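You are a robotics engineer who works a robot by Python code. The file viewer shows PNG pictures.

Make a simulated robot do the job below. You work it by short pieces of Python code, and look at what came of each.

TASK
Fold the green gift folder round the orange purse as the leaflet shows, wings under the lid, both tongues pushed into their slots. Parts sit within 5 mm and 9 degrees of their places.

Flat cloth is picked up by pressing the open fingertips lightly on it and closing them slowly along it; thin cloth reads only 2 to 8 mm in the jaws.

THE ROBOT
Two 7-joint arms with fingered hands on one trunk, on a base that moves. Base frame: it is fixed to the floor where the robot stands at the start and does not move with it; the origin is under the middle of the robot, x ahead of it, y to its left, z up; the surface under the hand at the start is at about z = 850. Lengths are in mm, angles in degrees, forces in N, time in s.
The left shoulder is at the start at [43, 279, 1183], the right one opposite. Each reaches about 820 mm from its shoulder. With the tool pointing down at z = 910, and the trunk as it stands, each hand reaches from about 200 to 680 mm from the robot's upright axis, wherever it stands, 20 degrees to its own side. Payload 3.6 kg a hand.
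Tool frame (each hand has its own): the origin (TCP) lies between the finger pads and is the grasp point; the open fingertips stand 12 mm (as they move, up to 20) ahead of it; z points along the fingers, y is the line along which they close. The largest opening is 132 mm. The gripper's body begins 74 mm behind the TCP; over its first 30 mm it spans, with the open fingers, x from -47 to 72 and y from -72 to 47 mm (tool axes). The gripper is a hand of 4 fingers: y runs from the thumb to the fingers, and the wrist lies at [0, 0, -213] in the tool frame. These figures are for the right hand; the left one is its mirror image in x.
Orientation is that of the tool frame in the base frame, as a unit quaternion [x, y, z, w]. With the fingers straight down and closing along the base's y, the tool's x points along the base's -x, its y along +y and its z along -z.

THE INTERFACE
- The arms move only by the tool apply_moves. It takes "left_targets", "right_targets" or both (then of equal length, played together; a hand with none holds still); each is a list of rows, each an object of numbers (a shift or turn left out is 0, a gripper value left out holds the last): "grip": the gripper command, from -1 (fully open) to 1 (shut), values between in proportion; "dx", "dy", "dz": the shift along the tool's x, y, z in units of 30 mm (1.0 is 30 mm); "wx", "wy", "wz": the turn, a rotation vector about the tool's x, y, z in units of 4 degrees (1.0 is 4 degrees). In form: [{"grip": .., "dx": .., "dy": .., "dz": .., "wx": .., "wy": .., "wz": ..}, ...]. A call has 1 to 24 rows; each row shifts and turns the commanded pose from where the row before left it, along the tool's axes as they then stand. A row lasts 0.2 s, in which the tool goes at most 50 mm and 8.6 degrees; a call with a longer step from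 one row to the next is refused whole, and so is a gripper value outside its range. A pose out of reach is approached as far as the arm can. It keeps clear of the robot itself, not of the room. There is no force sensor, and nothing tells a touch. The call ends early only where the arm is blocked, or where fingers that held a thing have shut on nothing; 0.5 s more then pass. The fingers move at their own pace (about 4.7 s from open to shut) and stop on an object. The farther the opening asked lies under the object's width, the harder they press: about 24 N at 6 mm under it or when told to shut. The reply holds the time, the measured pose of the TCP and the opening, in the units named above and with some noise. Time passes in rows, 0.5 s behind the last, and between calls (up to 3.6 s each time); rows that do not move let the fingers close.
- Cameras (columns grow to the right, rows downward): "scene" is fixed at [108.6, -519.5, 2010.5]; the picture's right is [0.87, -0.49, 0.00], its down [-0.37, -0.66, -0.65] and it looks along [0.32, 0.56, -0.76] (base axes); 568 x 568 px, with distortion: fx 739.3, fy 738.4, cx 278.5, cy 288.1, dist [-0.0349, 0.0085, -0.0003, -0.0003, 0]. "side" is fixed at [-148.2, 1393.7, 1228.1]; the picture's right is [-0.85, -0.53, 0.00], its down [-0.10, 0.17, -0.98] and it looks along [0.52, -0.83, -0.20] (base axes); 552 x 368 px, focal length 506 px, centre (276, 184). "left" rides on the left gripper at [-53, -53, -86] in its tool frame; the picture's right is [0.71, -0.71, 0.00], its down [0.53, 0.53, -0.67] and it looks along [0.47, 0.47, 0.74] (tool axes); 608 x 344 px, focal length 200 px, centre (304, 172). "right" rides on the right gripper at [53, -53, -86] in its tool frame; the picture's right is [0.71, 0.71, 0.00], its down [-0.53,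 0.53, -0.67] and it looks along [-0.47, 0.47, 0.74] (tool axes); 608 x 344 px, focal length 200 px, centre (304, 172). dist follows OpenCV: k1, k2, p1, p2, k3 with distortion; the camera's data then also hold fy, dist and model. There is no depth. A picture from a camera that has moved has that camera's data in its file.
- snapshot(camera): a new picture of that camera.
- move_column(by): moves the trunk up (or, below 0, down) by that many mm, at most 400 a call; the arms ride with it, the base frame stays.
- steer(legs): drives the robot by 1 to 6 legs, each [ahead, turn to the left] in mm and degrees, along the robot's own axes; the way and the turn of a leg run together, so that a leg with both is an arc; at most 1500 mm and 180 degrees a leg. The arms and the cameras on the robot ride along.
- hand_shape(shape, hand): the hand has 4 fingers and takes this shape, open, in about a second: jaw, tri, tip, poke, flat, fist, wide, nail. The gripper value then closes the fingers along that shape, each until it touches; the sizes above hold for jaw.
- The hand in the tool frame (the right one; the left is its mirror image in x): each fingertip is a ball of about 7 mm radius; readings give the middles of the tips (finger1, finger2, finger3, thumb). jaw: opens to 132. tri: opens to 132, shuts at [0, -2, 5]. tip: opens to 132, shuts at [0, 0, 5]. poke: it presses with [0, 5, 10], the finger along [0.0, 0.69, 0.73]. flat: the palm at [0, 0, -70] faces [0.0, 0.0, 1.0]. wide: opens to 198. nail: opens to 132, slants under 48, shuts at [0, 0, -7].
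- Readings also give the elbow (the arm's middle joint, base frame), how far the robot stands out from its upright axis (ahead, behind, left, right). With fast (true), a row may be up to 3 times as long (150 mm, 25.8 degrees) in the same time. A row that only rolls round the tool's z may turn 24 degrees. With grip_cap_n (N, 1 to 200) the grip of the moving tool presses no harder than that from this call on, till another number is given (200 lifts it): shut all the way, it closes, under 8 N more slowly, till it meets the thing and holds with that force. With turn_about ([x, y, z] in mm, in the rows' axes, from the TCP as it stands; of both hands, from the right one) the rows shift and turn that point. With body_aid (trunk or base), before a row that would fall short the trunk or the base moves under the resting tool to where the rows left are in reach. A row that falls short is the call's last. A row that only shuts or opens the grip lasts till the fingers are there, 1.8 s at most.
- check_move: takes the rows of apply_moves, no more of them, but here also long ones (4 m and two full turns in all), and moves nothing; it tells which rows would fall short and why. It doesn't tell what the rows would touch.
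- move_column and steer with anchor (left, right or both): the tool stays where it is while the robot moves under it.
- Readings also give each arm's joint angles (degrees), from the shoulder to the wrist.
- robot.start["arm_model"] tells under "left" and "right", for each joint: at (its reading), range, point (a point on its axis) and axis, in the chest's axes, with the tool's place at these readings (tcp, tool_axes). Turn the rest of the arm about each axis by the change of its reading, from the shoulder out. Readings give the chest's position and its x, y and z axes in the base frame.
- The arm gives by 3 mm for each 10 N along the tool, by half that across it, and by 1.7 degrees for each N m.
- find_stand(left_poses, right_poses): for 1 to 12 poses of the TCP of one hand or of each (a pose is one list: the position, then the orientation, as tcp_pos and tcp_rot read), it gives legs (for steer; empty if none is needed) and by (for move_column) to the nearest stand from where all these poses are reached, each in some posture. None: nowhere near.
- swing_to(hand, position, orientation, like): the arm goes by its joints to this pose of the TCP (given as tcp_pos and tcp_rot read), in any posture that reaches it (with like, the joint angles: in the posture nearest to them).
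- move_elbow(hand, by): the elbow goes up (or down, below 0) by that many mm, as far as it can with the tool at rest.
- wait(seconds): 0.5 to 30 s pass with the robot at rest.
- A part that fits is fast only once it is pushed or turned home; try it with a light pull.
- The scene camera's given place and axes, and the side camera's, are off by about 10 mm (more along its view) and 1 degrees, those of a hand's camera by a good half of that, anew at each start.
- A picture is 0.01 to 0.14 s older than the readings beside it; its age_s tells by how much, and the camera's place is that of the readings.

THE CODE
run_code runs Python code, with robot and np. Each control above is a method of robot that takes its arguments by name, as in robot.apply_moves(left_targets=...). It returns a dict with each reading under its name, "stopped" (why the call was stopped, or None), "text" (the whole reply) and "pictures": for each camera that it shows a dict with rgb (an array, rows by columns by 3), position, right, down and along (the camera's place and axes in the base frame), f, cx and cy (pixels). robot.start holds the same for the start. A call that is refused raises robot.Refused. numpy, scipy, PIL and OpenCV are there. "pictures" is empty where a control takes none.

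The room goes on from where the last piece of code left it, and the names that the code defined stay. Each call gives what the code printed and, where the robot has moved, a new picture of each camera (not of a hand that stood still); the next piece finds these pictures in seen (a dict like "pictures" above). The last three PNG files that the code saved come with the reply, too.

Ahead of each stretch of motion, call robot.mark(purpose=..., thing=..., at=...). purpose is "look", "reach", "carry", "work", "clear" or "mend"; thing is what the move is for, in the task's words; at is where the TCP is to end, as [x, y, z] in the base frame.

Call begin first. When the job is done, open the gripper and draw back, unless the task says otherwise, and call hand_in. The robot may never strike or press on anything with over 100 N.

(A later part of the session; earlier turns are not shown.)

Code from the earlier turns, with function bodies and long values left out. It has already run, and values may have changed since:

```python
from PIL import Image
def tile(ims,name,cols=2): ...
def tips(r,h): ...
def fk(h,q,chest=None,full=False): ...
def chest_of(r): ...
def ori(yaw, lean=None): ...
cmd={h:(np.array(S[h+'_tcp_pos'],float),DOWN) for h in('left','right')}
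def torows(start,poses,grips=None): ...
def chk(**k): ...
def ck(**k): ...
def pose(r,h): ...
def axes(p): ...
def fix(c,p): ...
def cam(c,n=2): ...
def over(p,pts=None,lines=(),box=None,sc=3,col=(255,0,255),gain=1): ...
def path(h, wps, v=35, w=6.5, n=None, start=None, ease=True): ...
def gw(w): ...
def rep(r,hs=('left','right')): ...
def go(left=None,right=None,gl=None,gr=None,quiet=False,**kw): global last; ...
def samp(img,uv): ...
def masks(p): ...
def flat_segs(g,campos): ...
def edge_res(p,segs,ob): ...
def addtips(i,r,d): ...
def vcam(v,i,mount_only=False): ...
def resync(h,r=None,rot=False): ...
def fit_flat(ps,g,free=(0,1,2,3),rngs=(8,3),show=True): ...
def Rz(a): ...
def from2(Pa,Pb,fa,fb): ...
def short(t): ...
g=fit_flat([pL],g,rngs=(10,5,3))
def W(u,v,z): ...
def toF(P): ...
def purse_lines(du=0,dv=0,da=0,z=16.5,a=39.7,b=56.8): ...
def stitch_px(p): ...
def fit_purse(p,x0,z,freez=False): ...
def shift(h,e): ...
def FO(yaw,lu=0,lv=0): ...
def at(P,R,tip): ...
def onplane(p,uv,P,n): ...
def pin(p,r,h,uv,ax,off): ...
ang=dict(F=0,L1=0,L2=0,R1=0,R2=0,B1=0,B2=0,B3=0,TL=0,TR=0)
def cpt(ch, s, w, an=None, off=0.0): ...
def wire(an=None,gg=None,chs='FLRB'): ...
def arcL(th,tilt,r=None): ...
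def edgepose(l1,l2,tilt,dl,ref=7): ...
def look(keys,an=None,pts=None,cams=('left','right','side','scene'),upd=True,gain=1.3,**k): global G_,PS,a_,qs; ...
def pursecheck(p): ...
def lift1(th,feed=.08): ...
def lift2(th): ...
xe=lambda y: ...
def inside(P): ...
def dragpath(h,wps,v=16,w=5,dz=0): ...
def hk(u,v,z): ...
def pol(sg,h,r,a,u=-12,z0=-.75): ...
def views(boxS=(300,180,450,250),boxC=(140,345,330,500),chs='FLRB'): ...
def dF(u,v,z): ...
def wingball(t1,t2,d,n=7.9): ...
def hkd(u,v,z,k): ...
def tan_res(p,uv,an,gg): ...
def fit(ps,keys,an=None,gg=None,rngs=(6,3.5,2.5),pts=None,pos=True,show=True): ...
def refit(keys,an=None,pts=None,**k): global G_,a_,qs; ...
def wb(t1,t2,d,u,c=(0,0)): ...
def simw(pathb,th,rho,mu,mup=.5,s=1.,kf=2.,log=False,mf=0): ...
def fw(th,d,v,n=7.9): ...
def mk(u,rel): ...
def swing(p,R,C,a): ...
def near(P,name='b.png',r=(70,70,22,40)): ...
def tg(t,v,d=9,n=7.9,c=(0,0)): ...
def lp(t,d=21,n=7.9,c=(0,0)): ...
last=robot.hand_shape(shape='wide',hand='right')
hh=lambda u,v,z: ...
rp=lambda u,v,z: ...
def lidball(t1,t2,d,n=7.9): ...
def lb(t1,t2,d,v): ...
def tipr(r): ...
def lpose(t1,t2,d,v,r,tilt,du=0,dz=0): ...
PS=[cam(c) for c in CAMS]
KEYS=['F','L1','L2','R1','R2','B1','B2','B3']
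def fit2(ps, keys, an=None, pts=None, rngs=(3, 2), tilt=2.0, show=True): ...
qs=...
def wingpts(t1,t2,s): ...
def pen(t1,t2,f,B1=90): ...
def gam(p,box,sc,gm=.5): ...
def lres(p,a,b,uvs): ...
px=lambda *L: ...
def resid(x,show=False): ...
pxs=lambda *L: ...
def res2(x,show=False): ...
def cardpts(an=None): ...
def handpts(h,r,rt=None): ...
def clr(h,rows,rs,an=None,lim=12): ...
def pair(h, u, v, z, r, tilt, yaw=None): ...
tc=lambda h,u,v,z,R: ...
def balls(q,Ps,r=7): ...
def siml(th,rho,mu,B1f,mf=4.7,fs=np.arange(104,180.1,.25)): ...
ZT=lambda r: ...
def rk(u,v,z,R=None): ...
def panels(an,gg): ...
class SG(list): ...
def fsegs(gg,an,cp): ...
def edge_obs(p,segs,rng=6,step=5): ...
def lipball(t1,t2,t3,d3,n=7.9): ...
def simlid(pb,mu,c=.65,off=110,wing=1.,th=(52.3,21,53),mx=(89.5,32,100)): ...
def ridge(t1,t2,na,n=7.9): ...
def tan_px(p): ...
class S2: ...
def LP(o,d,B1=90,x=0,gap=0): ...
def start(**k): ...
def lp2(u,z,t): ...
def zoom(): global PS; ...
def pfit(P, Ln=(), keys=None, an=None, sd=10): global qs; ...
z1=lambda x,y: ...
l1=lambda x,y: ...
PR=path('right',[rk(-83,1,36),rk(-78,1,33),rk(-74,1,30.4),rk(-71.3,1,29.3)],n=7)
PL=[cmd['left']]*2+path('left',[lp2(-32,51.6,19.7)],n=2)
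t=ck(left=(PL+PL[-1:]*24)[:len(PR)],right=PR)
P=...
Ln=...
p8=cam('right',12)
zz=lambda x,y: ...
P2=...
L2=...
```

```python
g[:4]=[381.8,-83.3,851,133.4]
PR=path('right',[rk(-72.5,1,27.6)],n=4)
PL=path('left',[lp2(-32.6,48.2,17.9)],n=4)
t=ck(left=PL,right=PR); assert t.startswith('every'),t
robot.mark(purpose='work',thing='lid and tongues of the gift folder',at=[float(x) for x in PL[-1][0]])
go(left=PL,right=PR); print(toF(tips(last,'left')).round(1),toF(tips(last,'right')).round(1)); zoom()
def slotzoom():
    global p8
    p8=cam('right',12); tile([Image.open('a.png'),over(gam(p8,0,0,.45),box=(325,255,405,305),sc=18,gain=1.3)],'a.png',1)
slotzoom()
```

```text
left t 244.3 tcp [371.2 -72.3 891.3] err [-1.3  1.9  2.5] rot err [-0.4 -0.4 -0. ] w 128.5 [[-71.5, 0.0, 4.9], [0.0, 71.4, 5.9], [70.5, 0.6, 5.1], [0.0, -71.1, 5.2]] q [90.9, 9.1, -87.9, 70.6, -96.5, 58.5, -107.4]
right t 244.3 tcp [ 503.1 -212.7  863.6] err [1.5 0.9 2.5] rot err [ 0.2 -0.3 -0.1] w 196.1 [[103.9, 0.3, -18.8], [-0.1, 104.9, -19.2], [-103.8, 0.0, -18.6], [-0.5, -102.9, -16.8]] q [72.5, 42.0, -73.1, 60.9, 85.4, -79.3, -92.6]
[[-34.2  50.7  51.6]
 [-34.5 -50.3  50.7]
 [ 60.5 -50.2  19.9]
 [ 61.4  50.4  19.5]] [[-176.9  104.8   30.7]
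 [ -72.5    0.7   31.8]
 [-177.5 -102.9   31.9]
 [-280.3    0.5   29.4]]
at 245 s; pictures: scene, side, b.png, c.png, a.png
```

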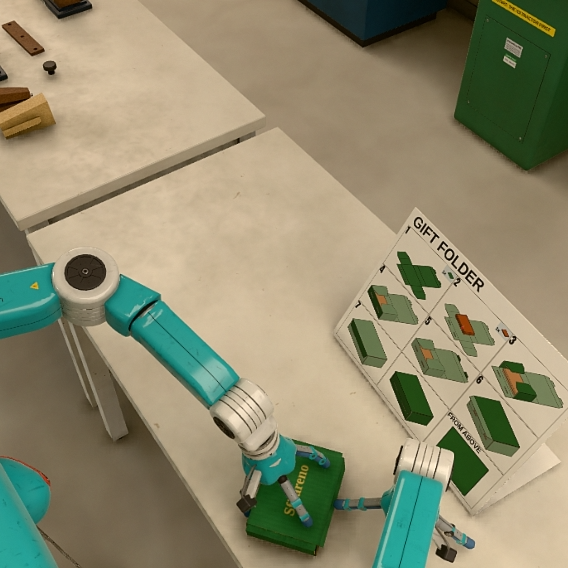

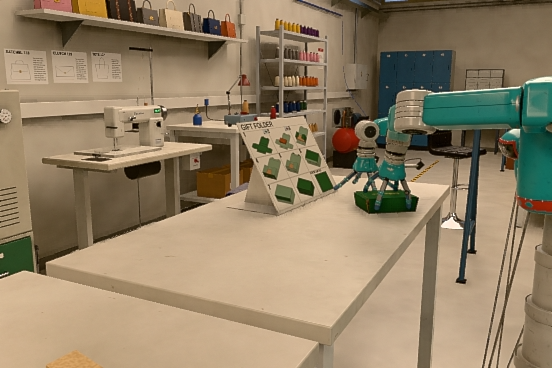

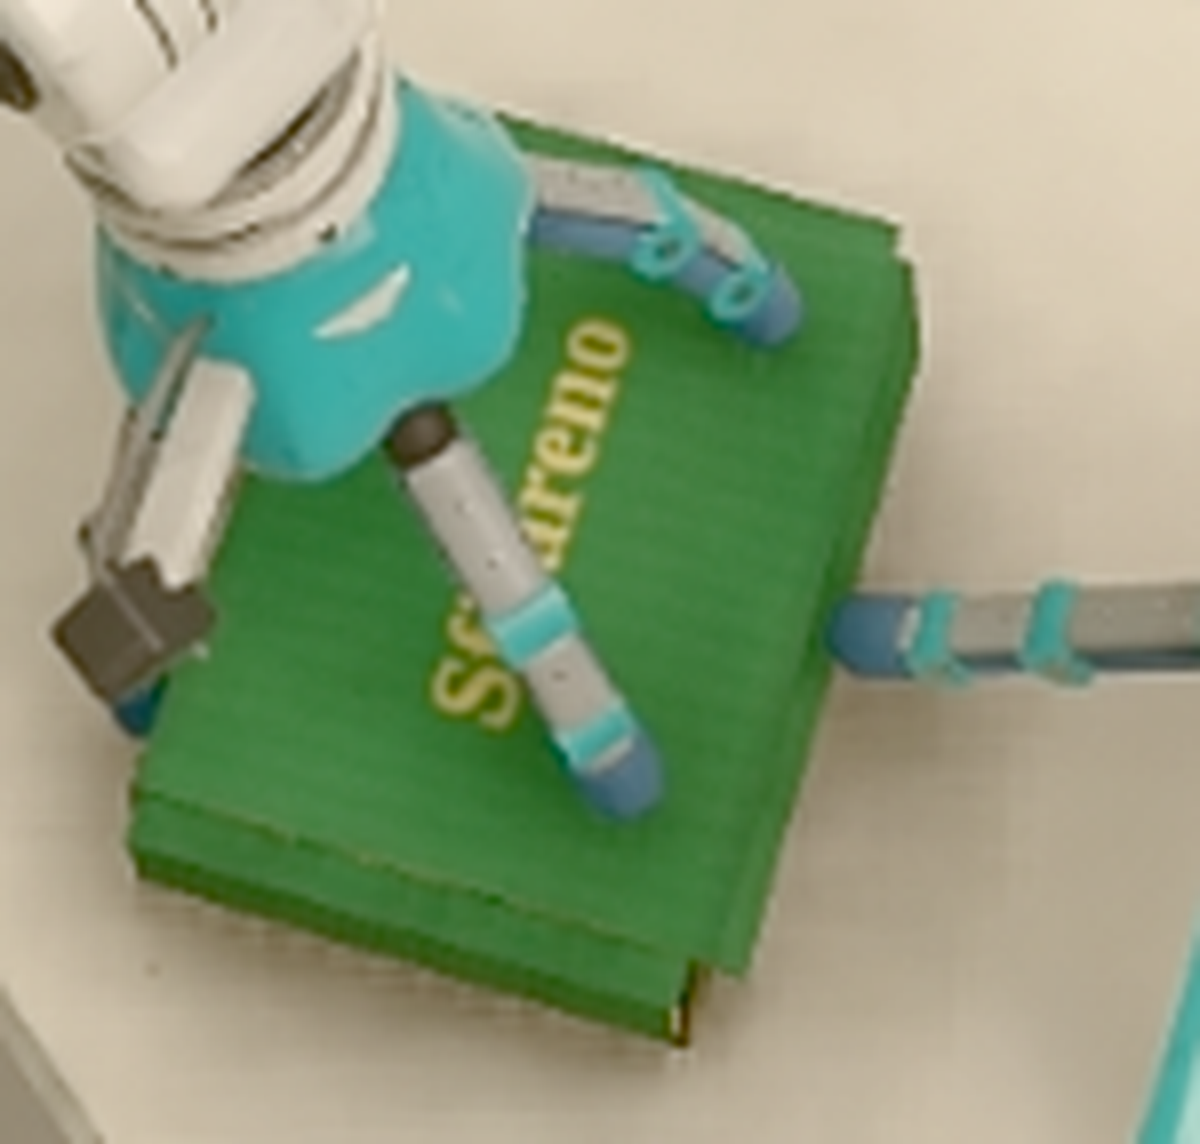

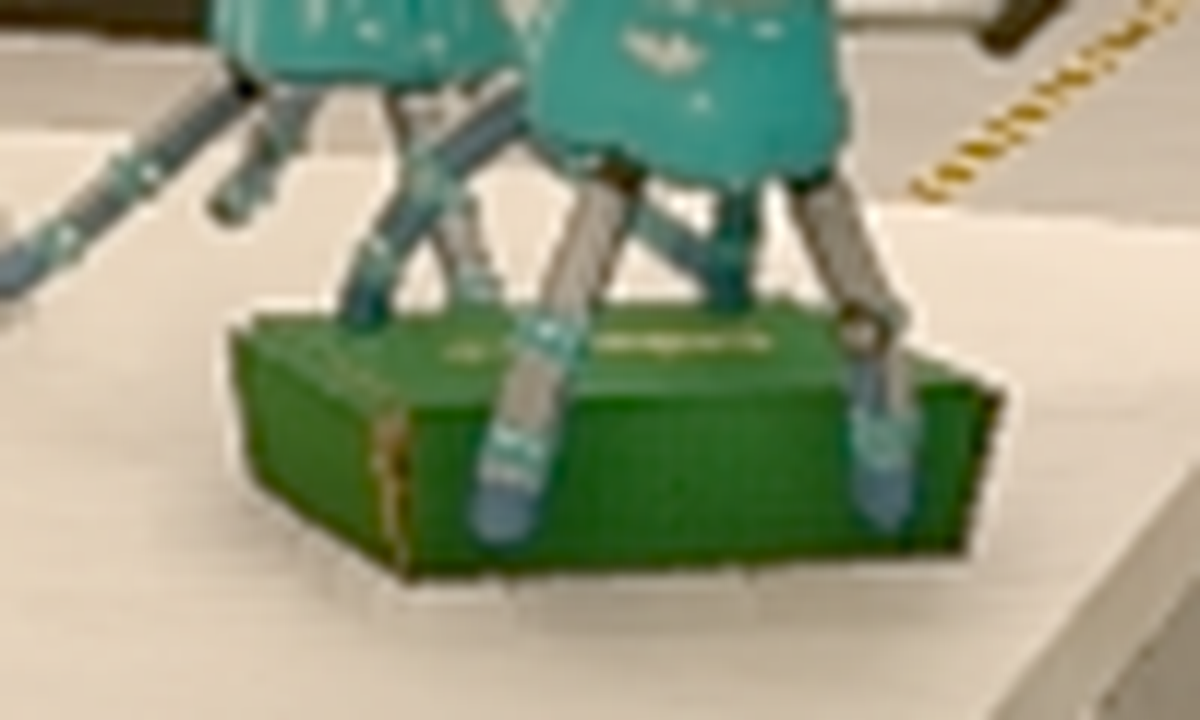

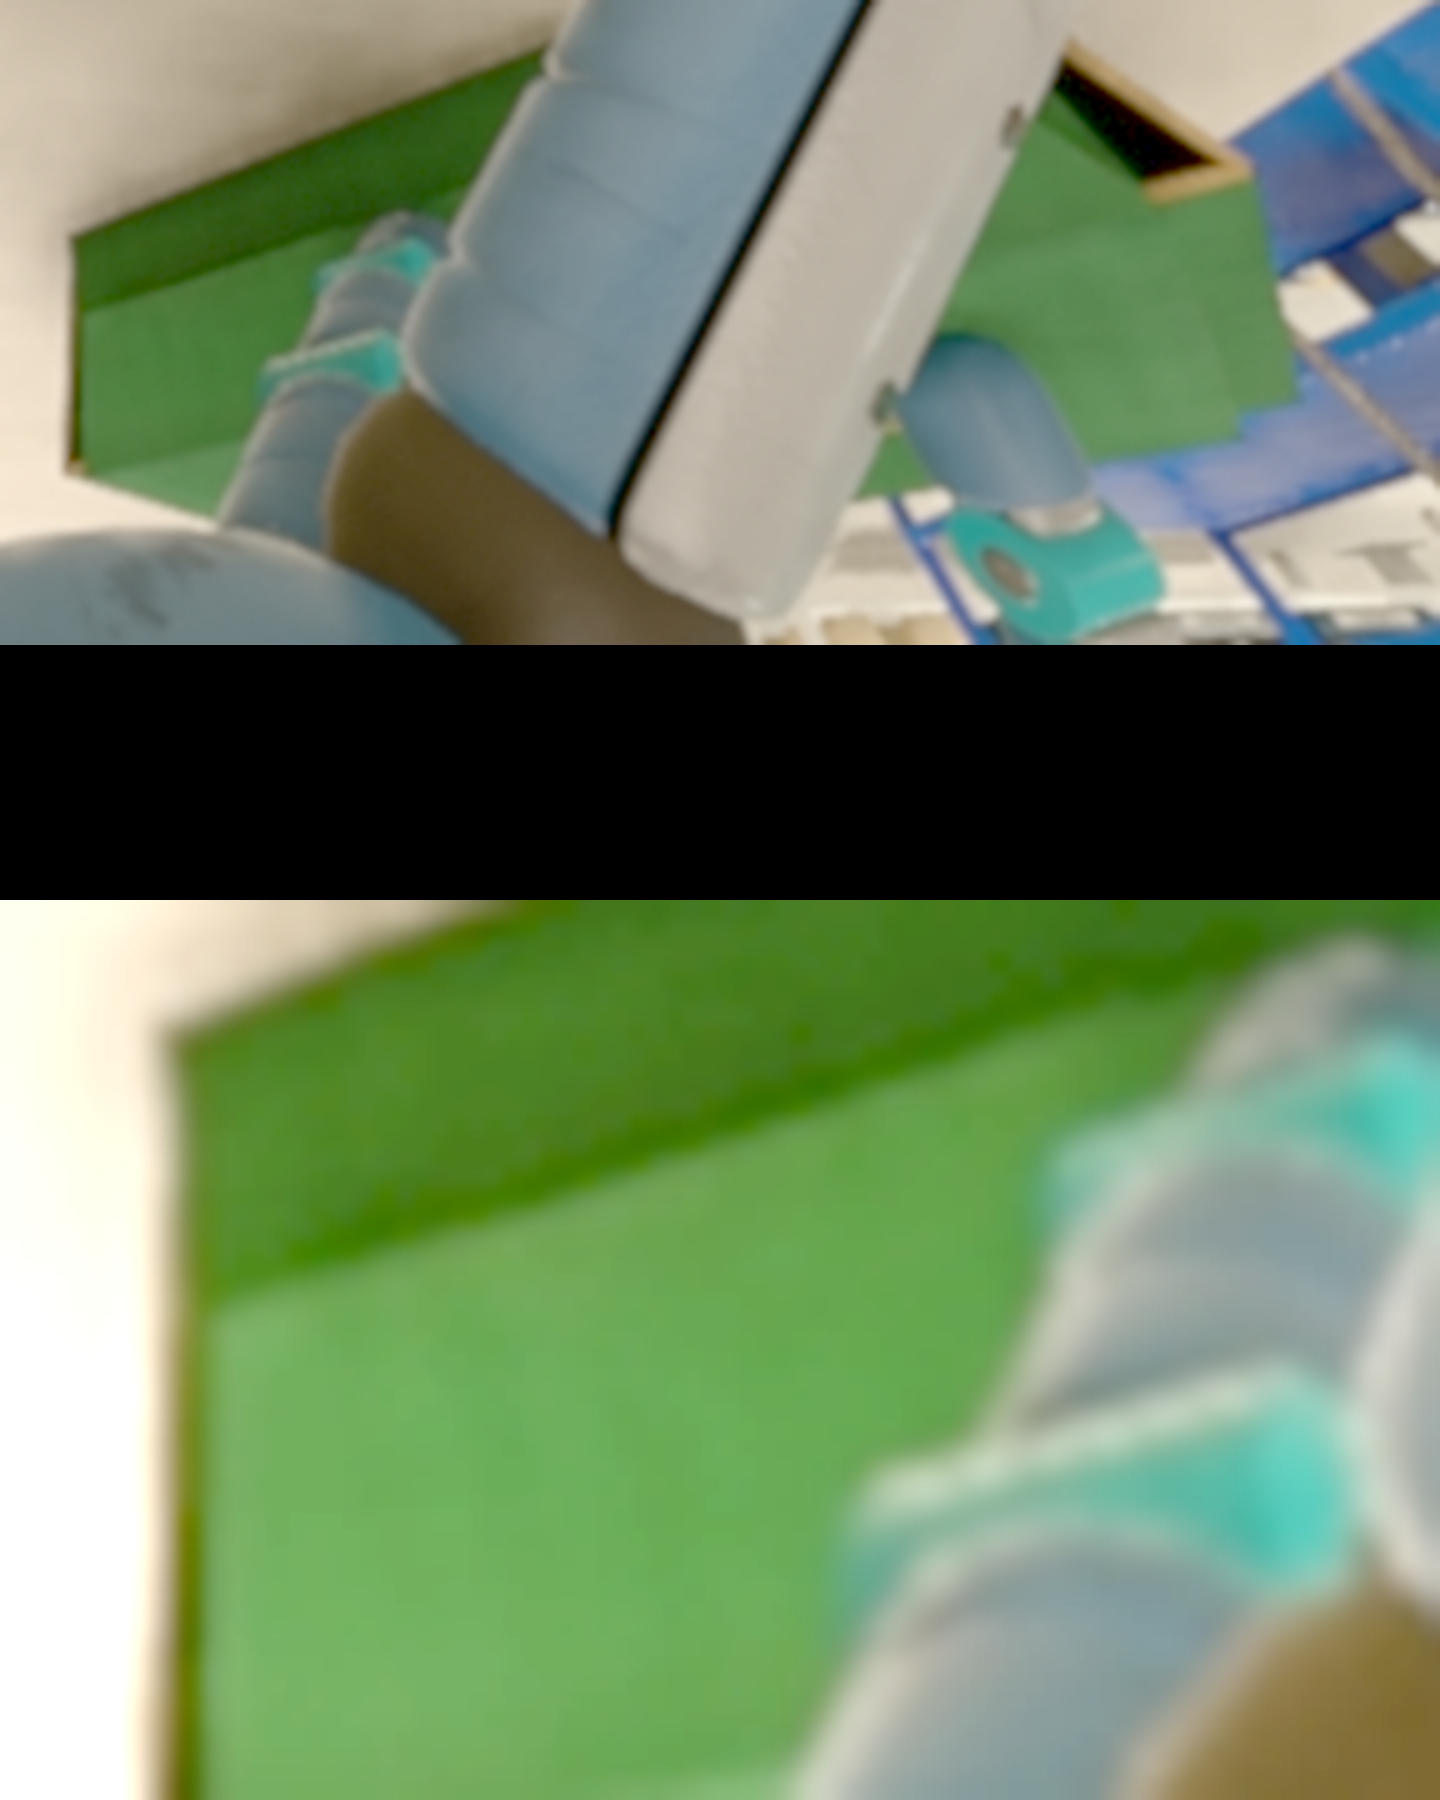

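```python
P=[(0,'F',56,-75.5,-.75,71,237),(0,'B',238.6,-67.8,0,84,315),(0,'B',213.9,-75.6,-.75,86,476),(0,'B',100.1,75.6,-.75,1245,437),(0,'L',117.7,-54.2,-.75,1255,170),(0,'L',117.7,54.2,-.75,1301,401),(0,'R',117.7,-54.2,-.75,67,472),
(3,'B',100,75.6,-.75,136,788),(3,'B',213.9,75.6,-.75,708,963),(3,'B',213.9,-75.6,-.75,908,264),(3,'B',238.6,67.8,0,742,978),(3,'B',238.6,-67.8,0,922,358),(3,'L',117.7,54.2,-.75,126,842),(3,'L',117.7,-54.2,-.75,676,1010),(3,'R',117.7,-54.2,-.75,901,226),(3,'F',56,75.5,-.75,686,1047),
(2,'B',56,-75.6,-.75,408,581),(2,'B',56,75.6,-.75,968,555),(2,'B',100,-75.6,-.75,416,408),(2,'R',117.7,-54.2,-.75,228,328),(2,'L',117.7,54.2,-.75,1008,391),(2,'B',213.9,-75.6,-.75,252,317)]
Ln=[(0,'F',(56,-75),(56,0),-.75,[(540,46)]),(0,'F',(60,75.5),(99,75.5),-.75,[(1058,95),(1135,175)]),(0,'L',(76,-54.2),(117,-54.2),0,[(1075,55),(1200,143)]),(0,'B',(238.6,-60),(238.6,0),0,[(340,225)])]
pfit(P,Ln,keys=KEYS,an=dict(F=88,B2=89,B3=77,L1=80,R1=80,L2=99,R2=99,TR=94,TL=94),sd=6); print(cpt('B',239,0).round(1),cpt('B',213.9,0).round(1))
```

```text
pfit [382.1 -84.8 851.3 133.4] {'F': '84.1+-4.3', 'L1': '77.9+-0.5', 'L2': '99.0+-6.0', 'R1': '79.2+-1.0', 'R2': '99.0+-6.0', 'B1': '91.0+-0.9', 'B2': '89.2+-1.0', 'B3': '76.7+-2.0'} open -0.2 cam [0.3, 0.8, -0.2, -0.0, 0.0, -0.0, 0.4, 0.2, -0.0, -0.9, -1.5, -0.3] 
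 [[-0.5, -0.2], [0.3, -0.4], [0.3, 0.4], [0.2, 0.2], [-0.4, -0.0], [-0.0, -0.2], [-0.1, 0.2], [-0.6, -0.1], [0.4, 0.2], [0.5, -0.1], [0.3, 0.6], [-0.2, 0.2], [-0.3, -0.2], [-0.4, 0.0], [-0.2, 0.3], [0.5, -0.1], [-0.1, 0.1], [0.2, -0.0], [-0.3, 0.1], [-0.2, 0.0], [0.1, 0.1], [-0.2, -0.3], [-0.5], [-0.1, -0.1], [0.1, 0.2], [0.0]]
L [[-32.8, 49.9, 51.3], [-33.2, -51.1, 50.4], [61.8, -51.0, 19.6], [62.7, 49.5, 19.1]] R [-71.1  -0.1  31.5] tongue tip [-53.3  40.   16.8] wall top [-60.4  40.   42.1]
[-64.5   0.   18.6] [-58.8   0.   43. ]
at 245 s; pictures: a.png
```

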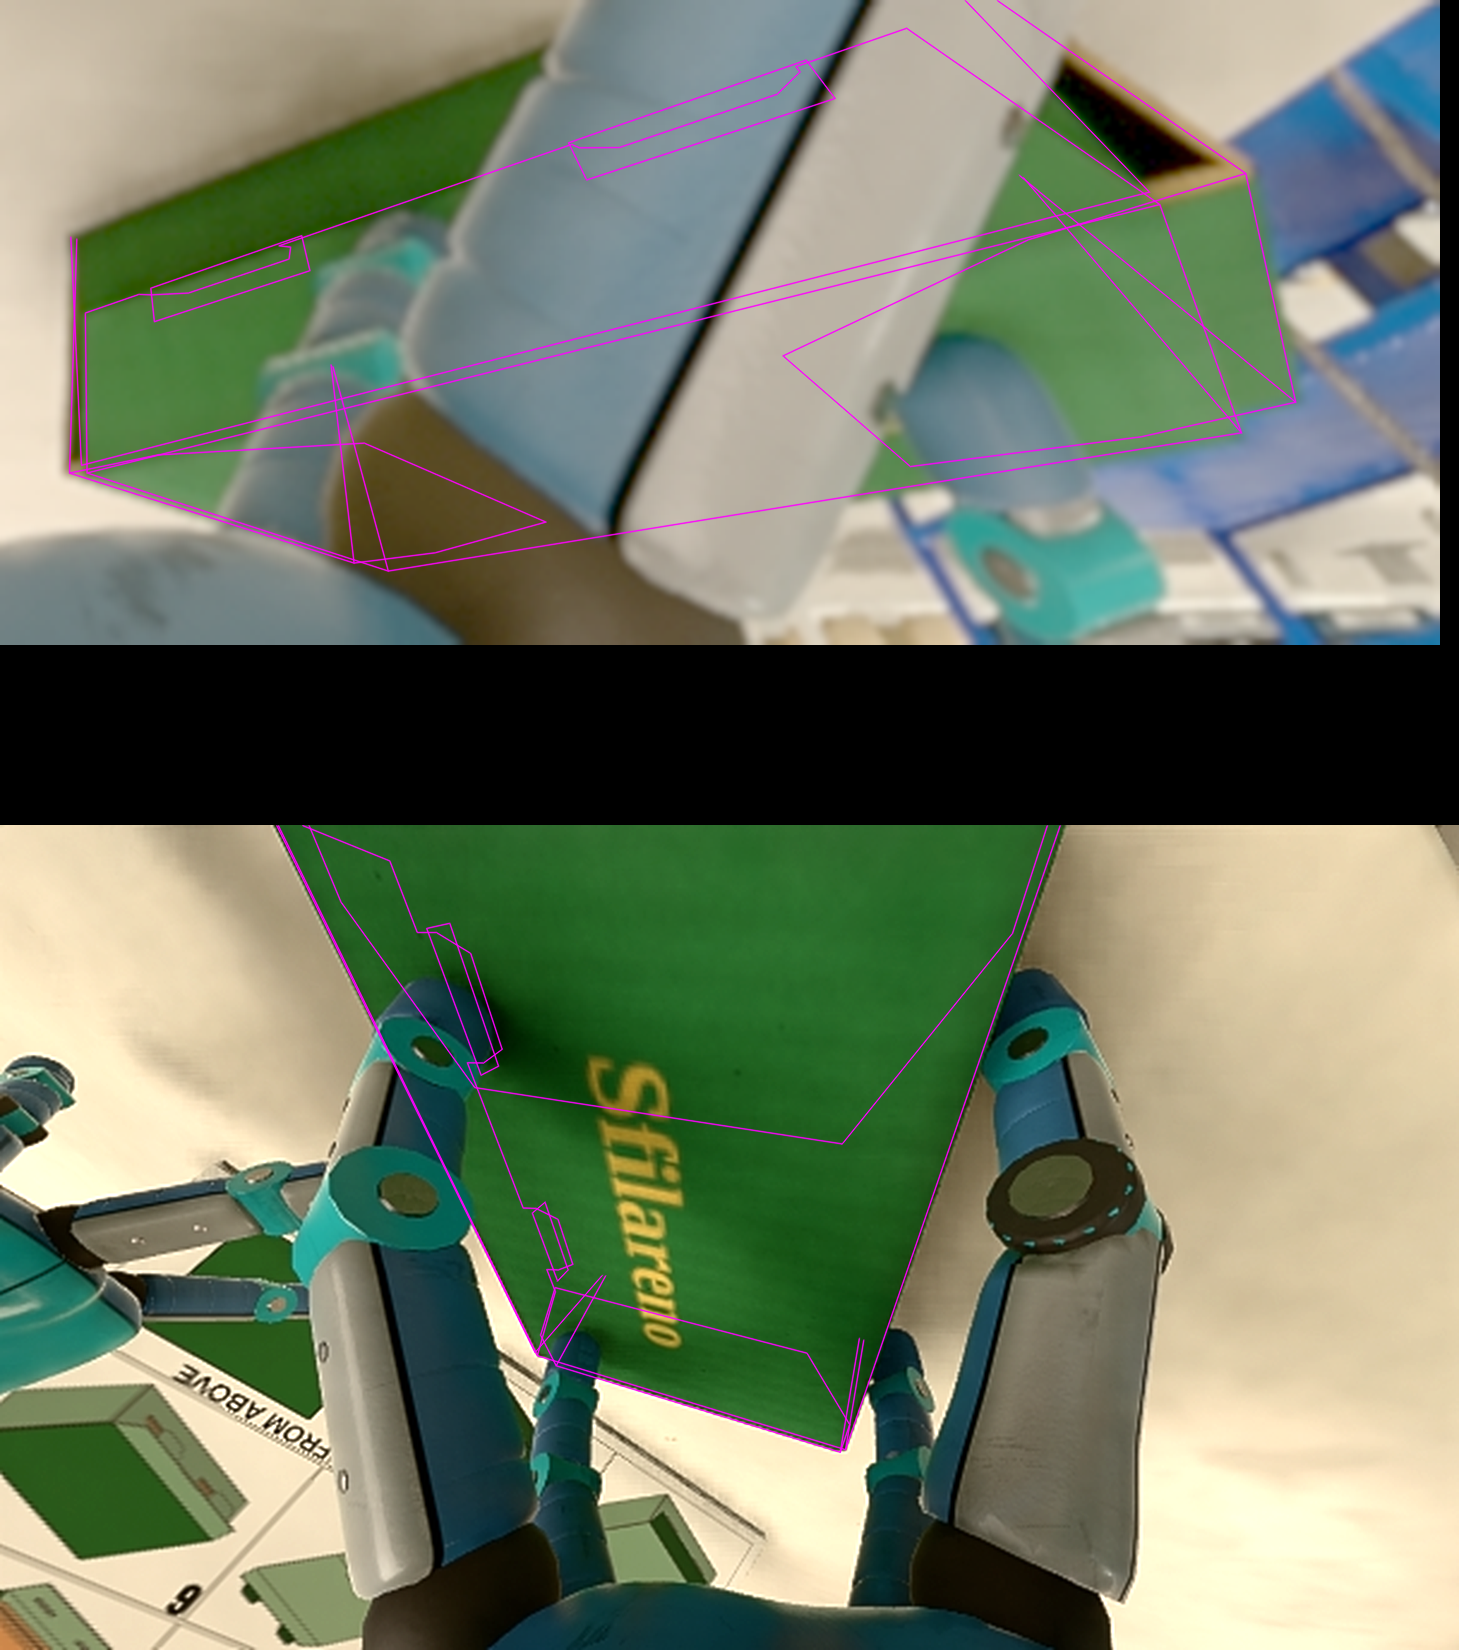

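```python
g[:4]=[381.8,-83.3,851,133.4]
PR=path('right',[rk(-71.5,1,24.5),rk(-68,1,23.5),rk(-64.5,1,23.5)],n=6)
t=ck(right=PR); assert t.startswith('every'),t
robot.mark(purpose='work',thing='tongues of the gift folder',at=[float(x) for x in PR[-1][0]])
go(right=PR); print(toF(tips(last,'left')).round(1),toF(tips(last,'right')).round(1)); zoom(); slotzoom()
```

```text
right t 246.2 tcp [ 499.4 -209.6  859.1] err [ 3.3 -1.9  2.1] rot err [ 0.6  0.1 -0.2] w 196.2 [[103.9, 0.3, -18.8], [-0.1, 104.9, -19.2], [-103.8, 0.0, -18.6], [-0.5, -102.9, -16.8]] q [72.0, 41.7, -72.8, 61.3, 85.4, -79.1, -92.0]
[[-32.3  49.6  50.3]
 [-33.5 -50.9  50.1]
 [ 62.9 -50.8  19. ]
 [ 62.5  50.7  20. ]] [[-172.   105.3   26.3]
 [ -67.8    0.9   28.2]
 [-173.1 -102.4   27.3]
 [-275.6    1.3   24. ]]
at 246 s; pictures: scene, right, side, b.png, c.png, a.png
```

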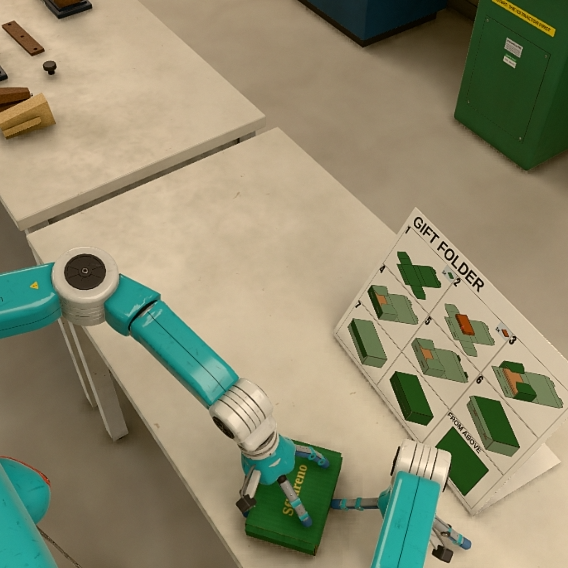

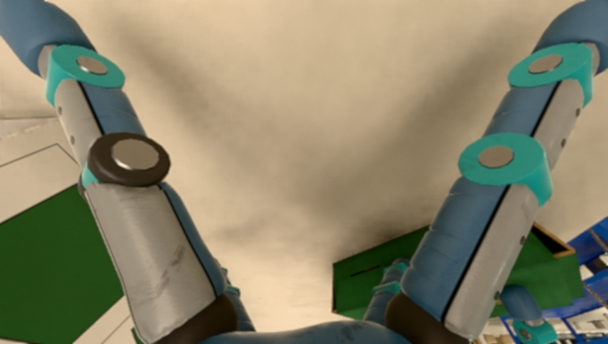

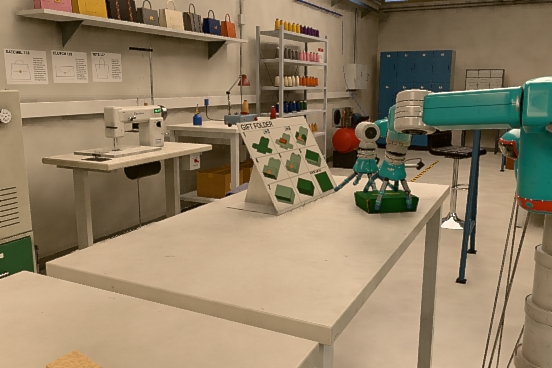

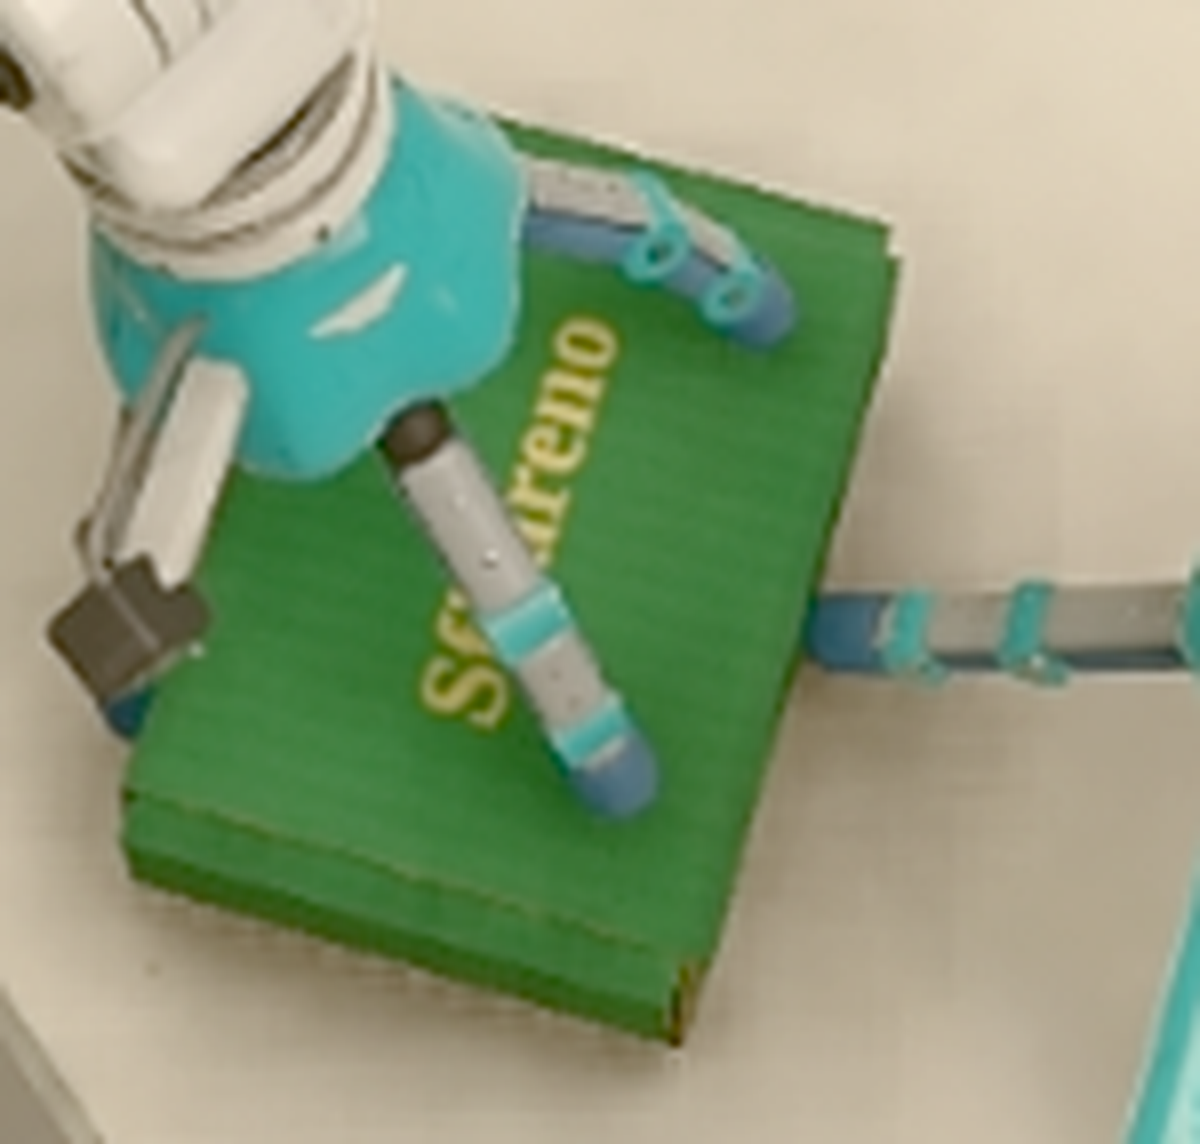

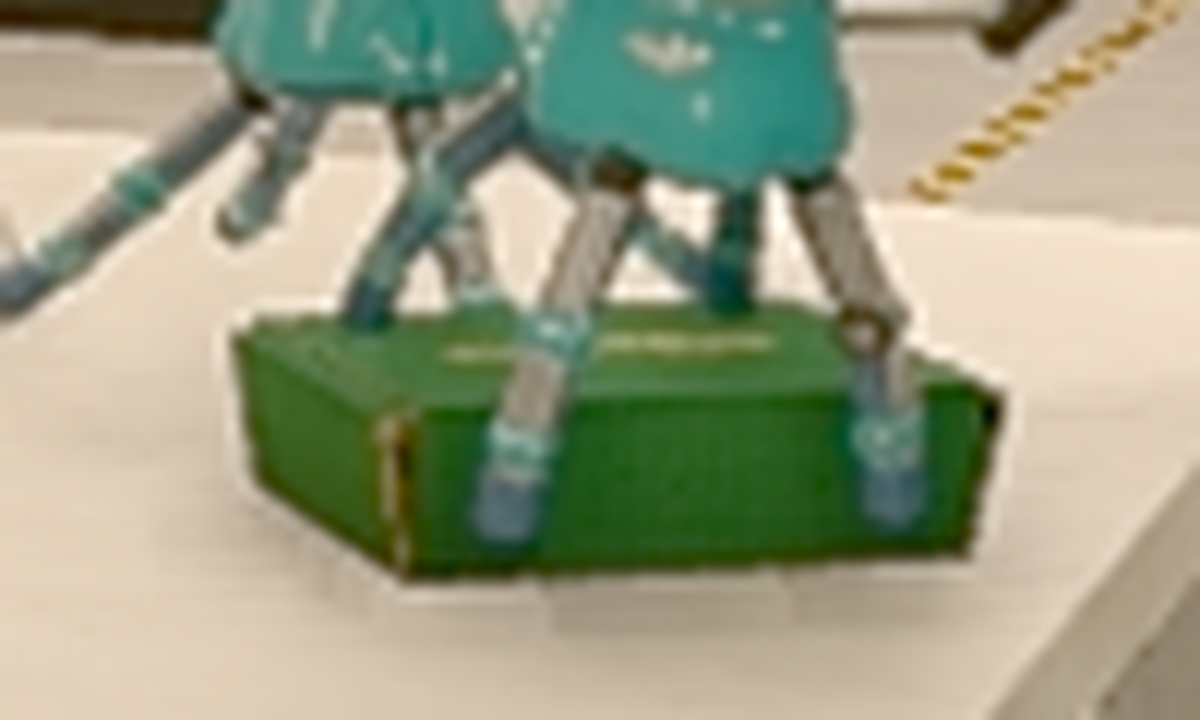

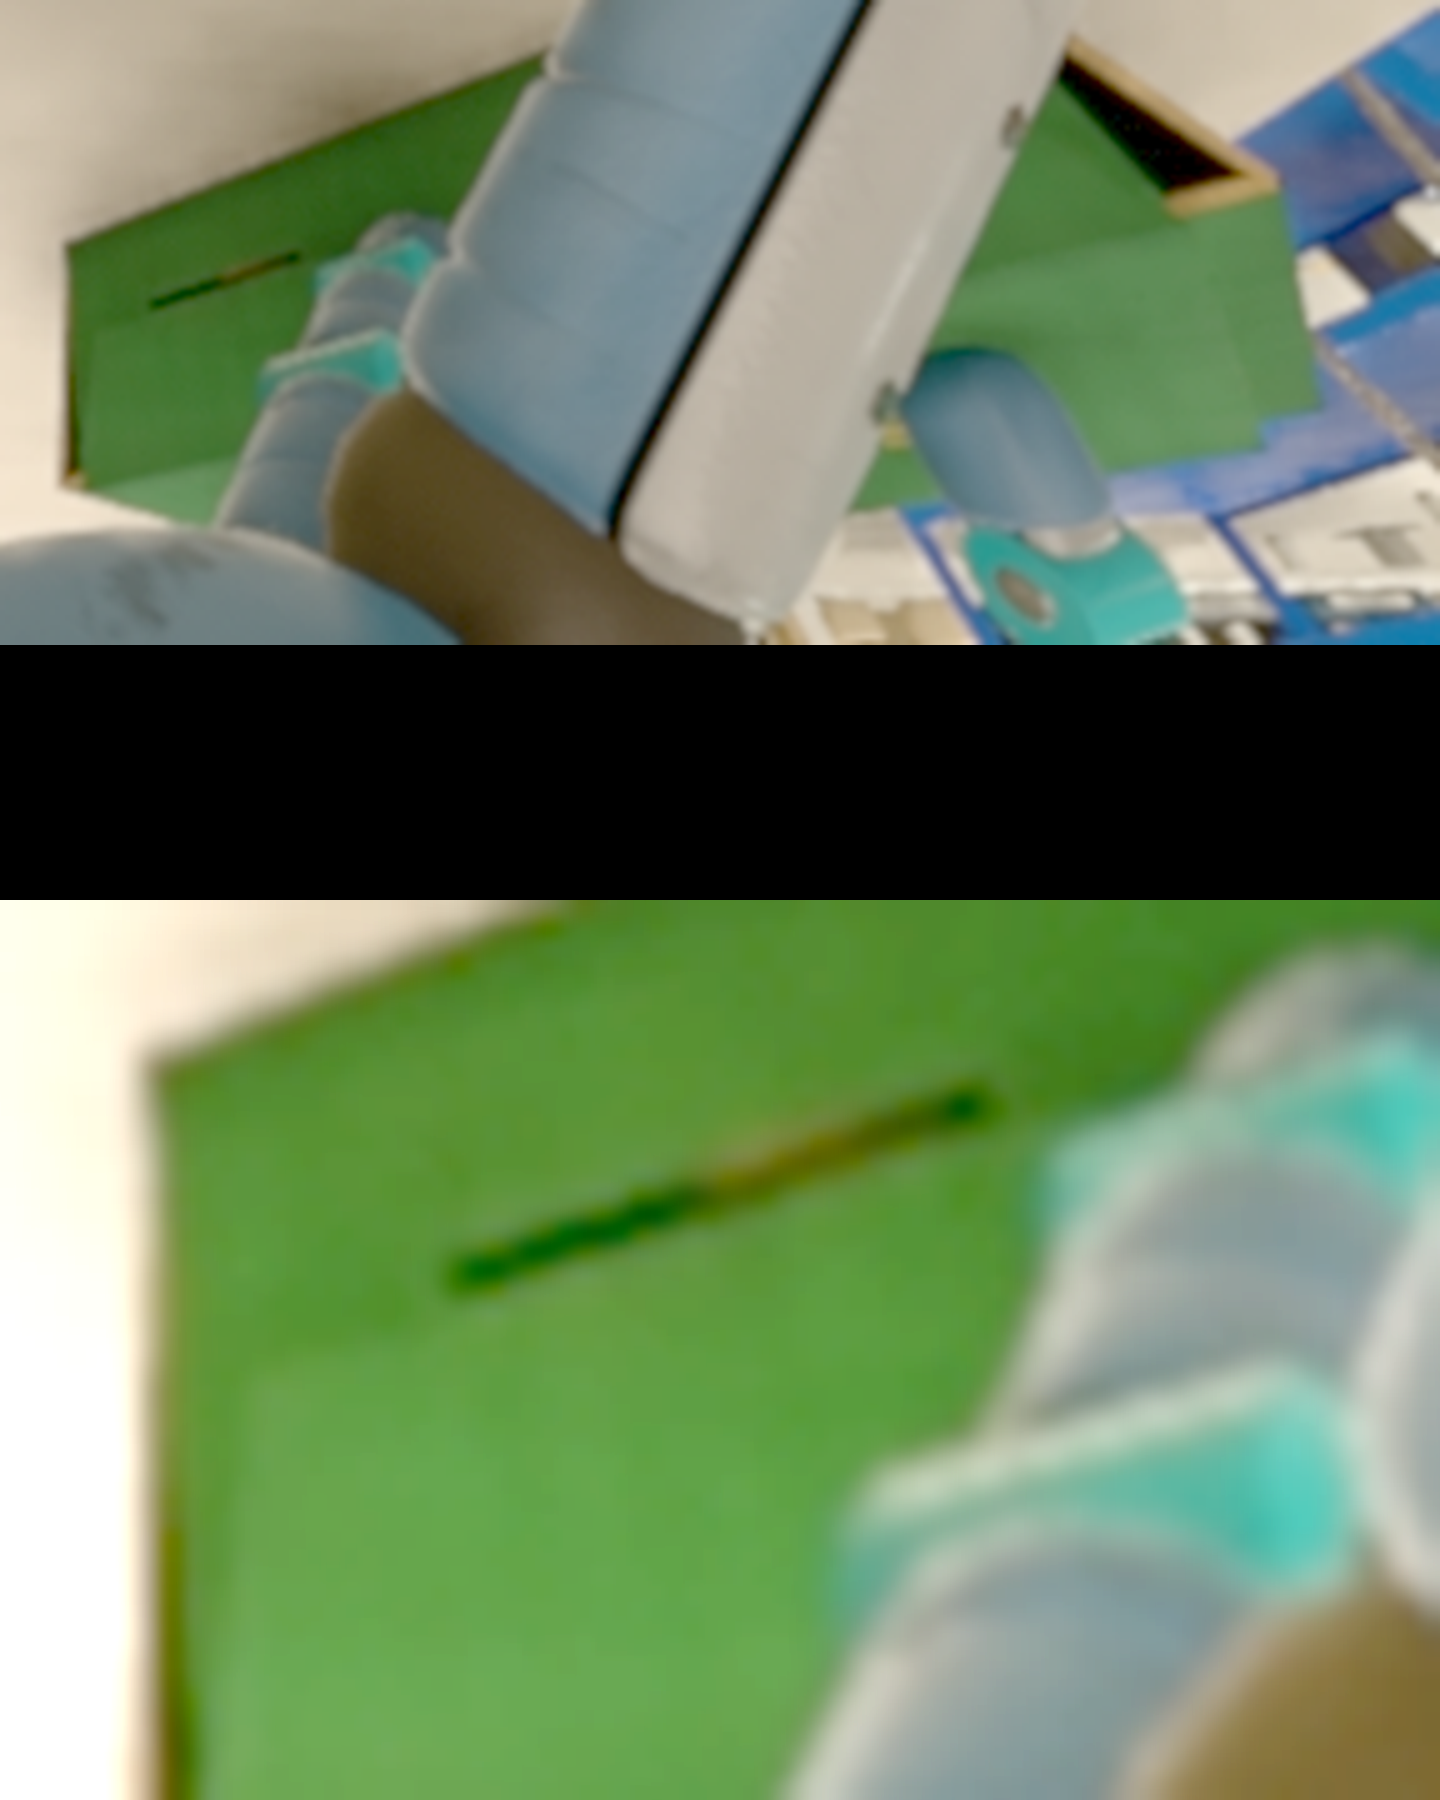

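```python
PR=path('right',[rk(-61.8,1,23.5)],n=3)
robot.mark(purpose='work',thing='tongues of the gift folder',at=[float(x) for x in PR[-1][0]])
go(right=PR); pa=cam('right',8); sa=cam('scene',6)
PR=path('right',[rk(-68,1,25),rk(-78,1,28)],n=5)
robot.mark(purpose='clear',thing='lip of the gift folder',at=[float(x) for x in PR[-1][0]])
go(right=PR); zoom()
tile([over(gam(p,0,0,.5),box=(320,215,608,344),sc=5) for p in(pa,PS[0])],'a.png',1)
tile([over(gam(p,0,0,.6),box=(285,440,375,568),sc=8) for p in(sa,PS[3])],'b.png',2)
```

```text
right t 247.3 tcp [ 497.9 -208.   859.6] err [ 3.6 -2.2  2.6] rot err [ 0.9  0.3 -0.3] w 196.1 [[103.9, 0.3, -18.8], [-0.1, 104.9, -19.2], [-103.8, 0.0, -18.6], [-0.5, -102.9, -16.8]] q [71.8, 41.8, -72.7, 61.6, 85.4, -79.2, -91.7]
right t 248.7 tcp [ 506.7 -215.4  863.3] err [1.3 2.2 1.8] rot err [ 0.4 -0.2 -0.1] w 195.8 [[103.9, 0.3, -18.8], [-0.1, 103.9, -17.5], [-103.8, 0.0, -18.6], [-0.5, -102.9, -16.8]] q [72.3, 41.4, -72.6, 58.9, 85.4, -79.5, -94.2]
at 249 s; pictures: scene, right, side, c.png, a.png, b.png
```

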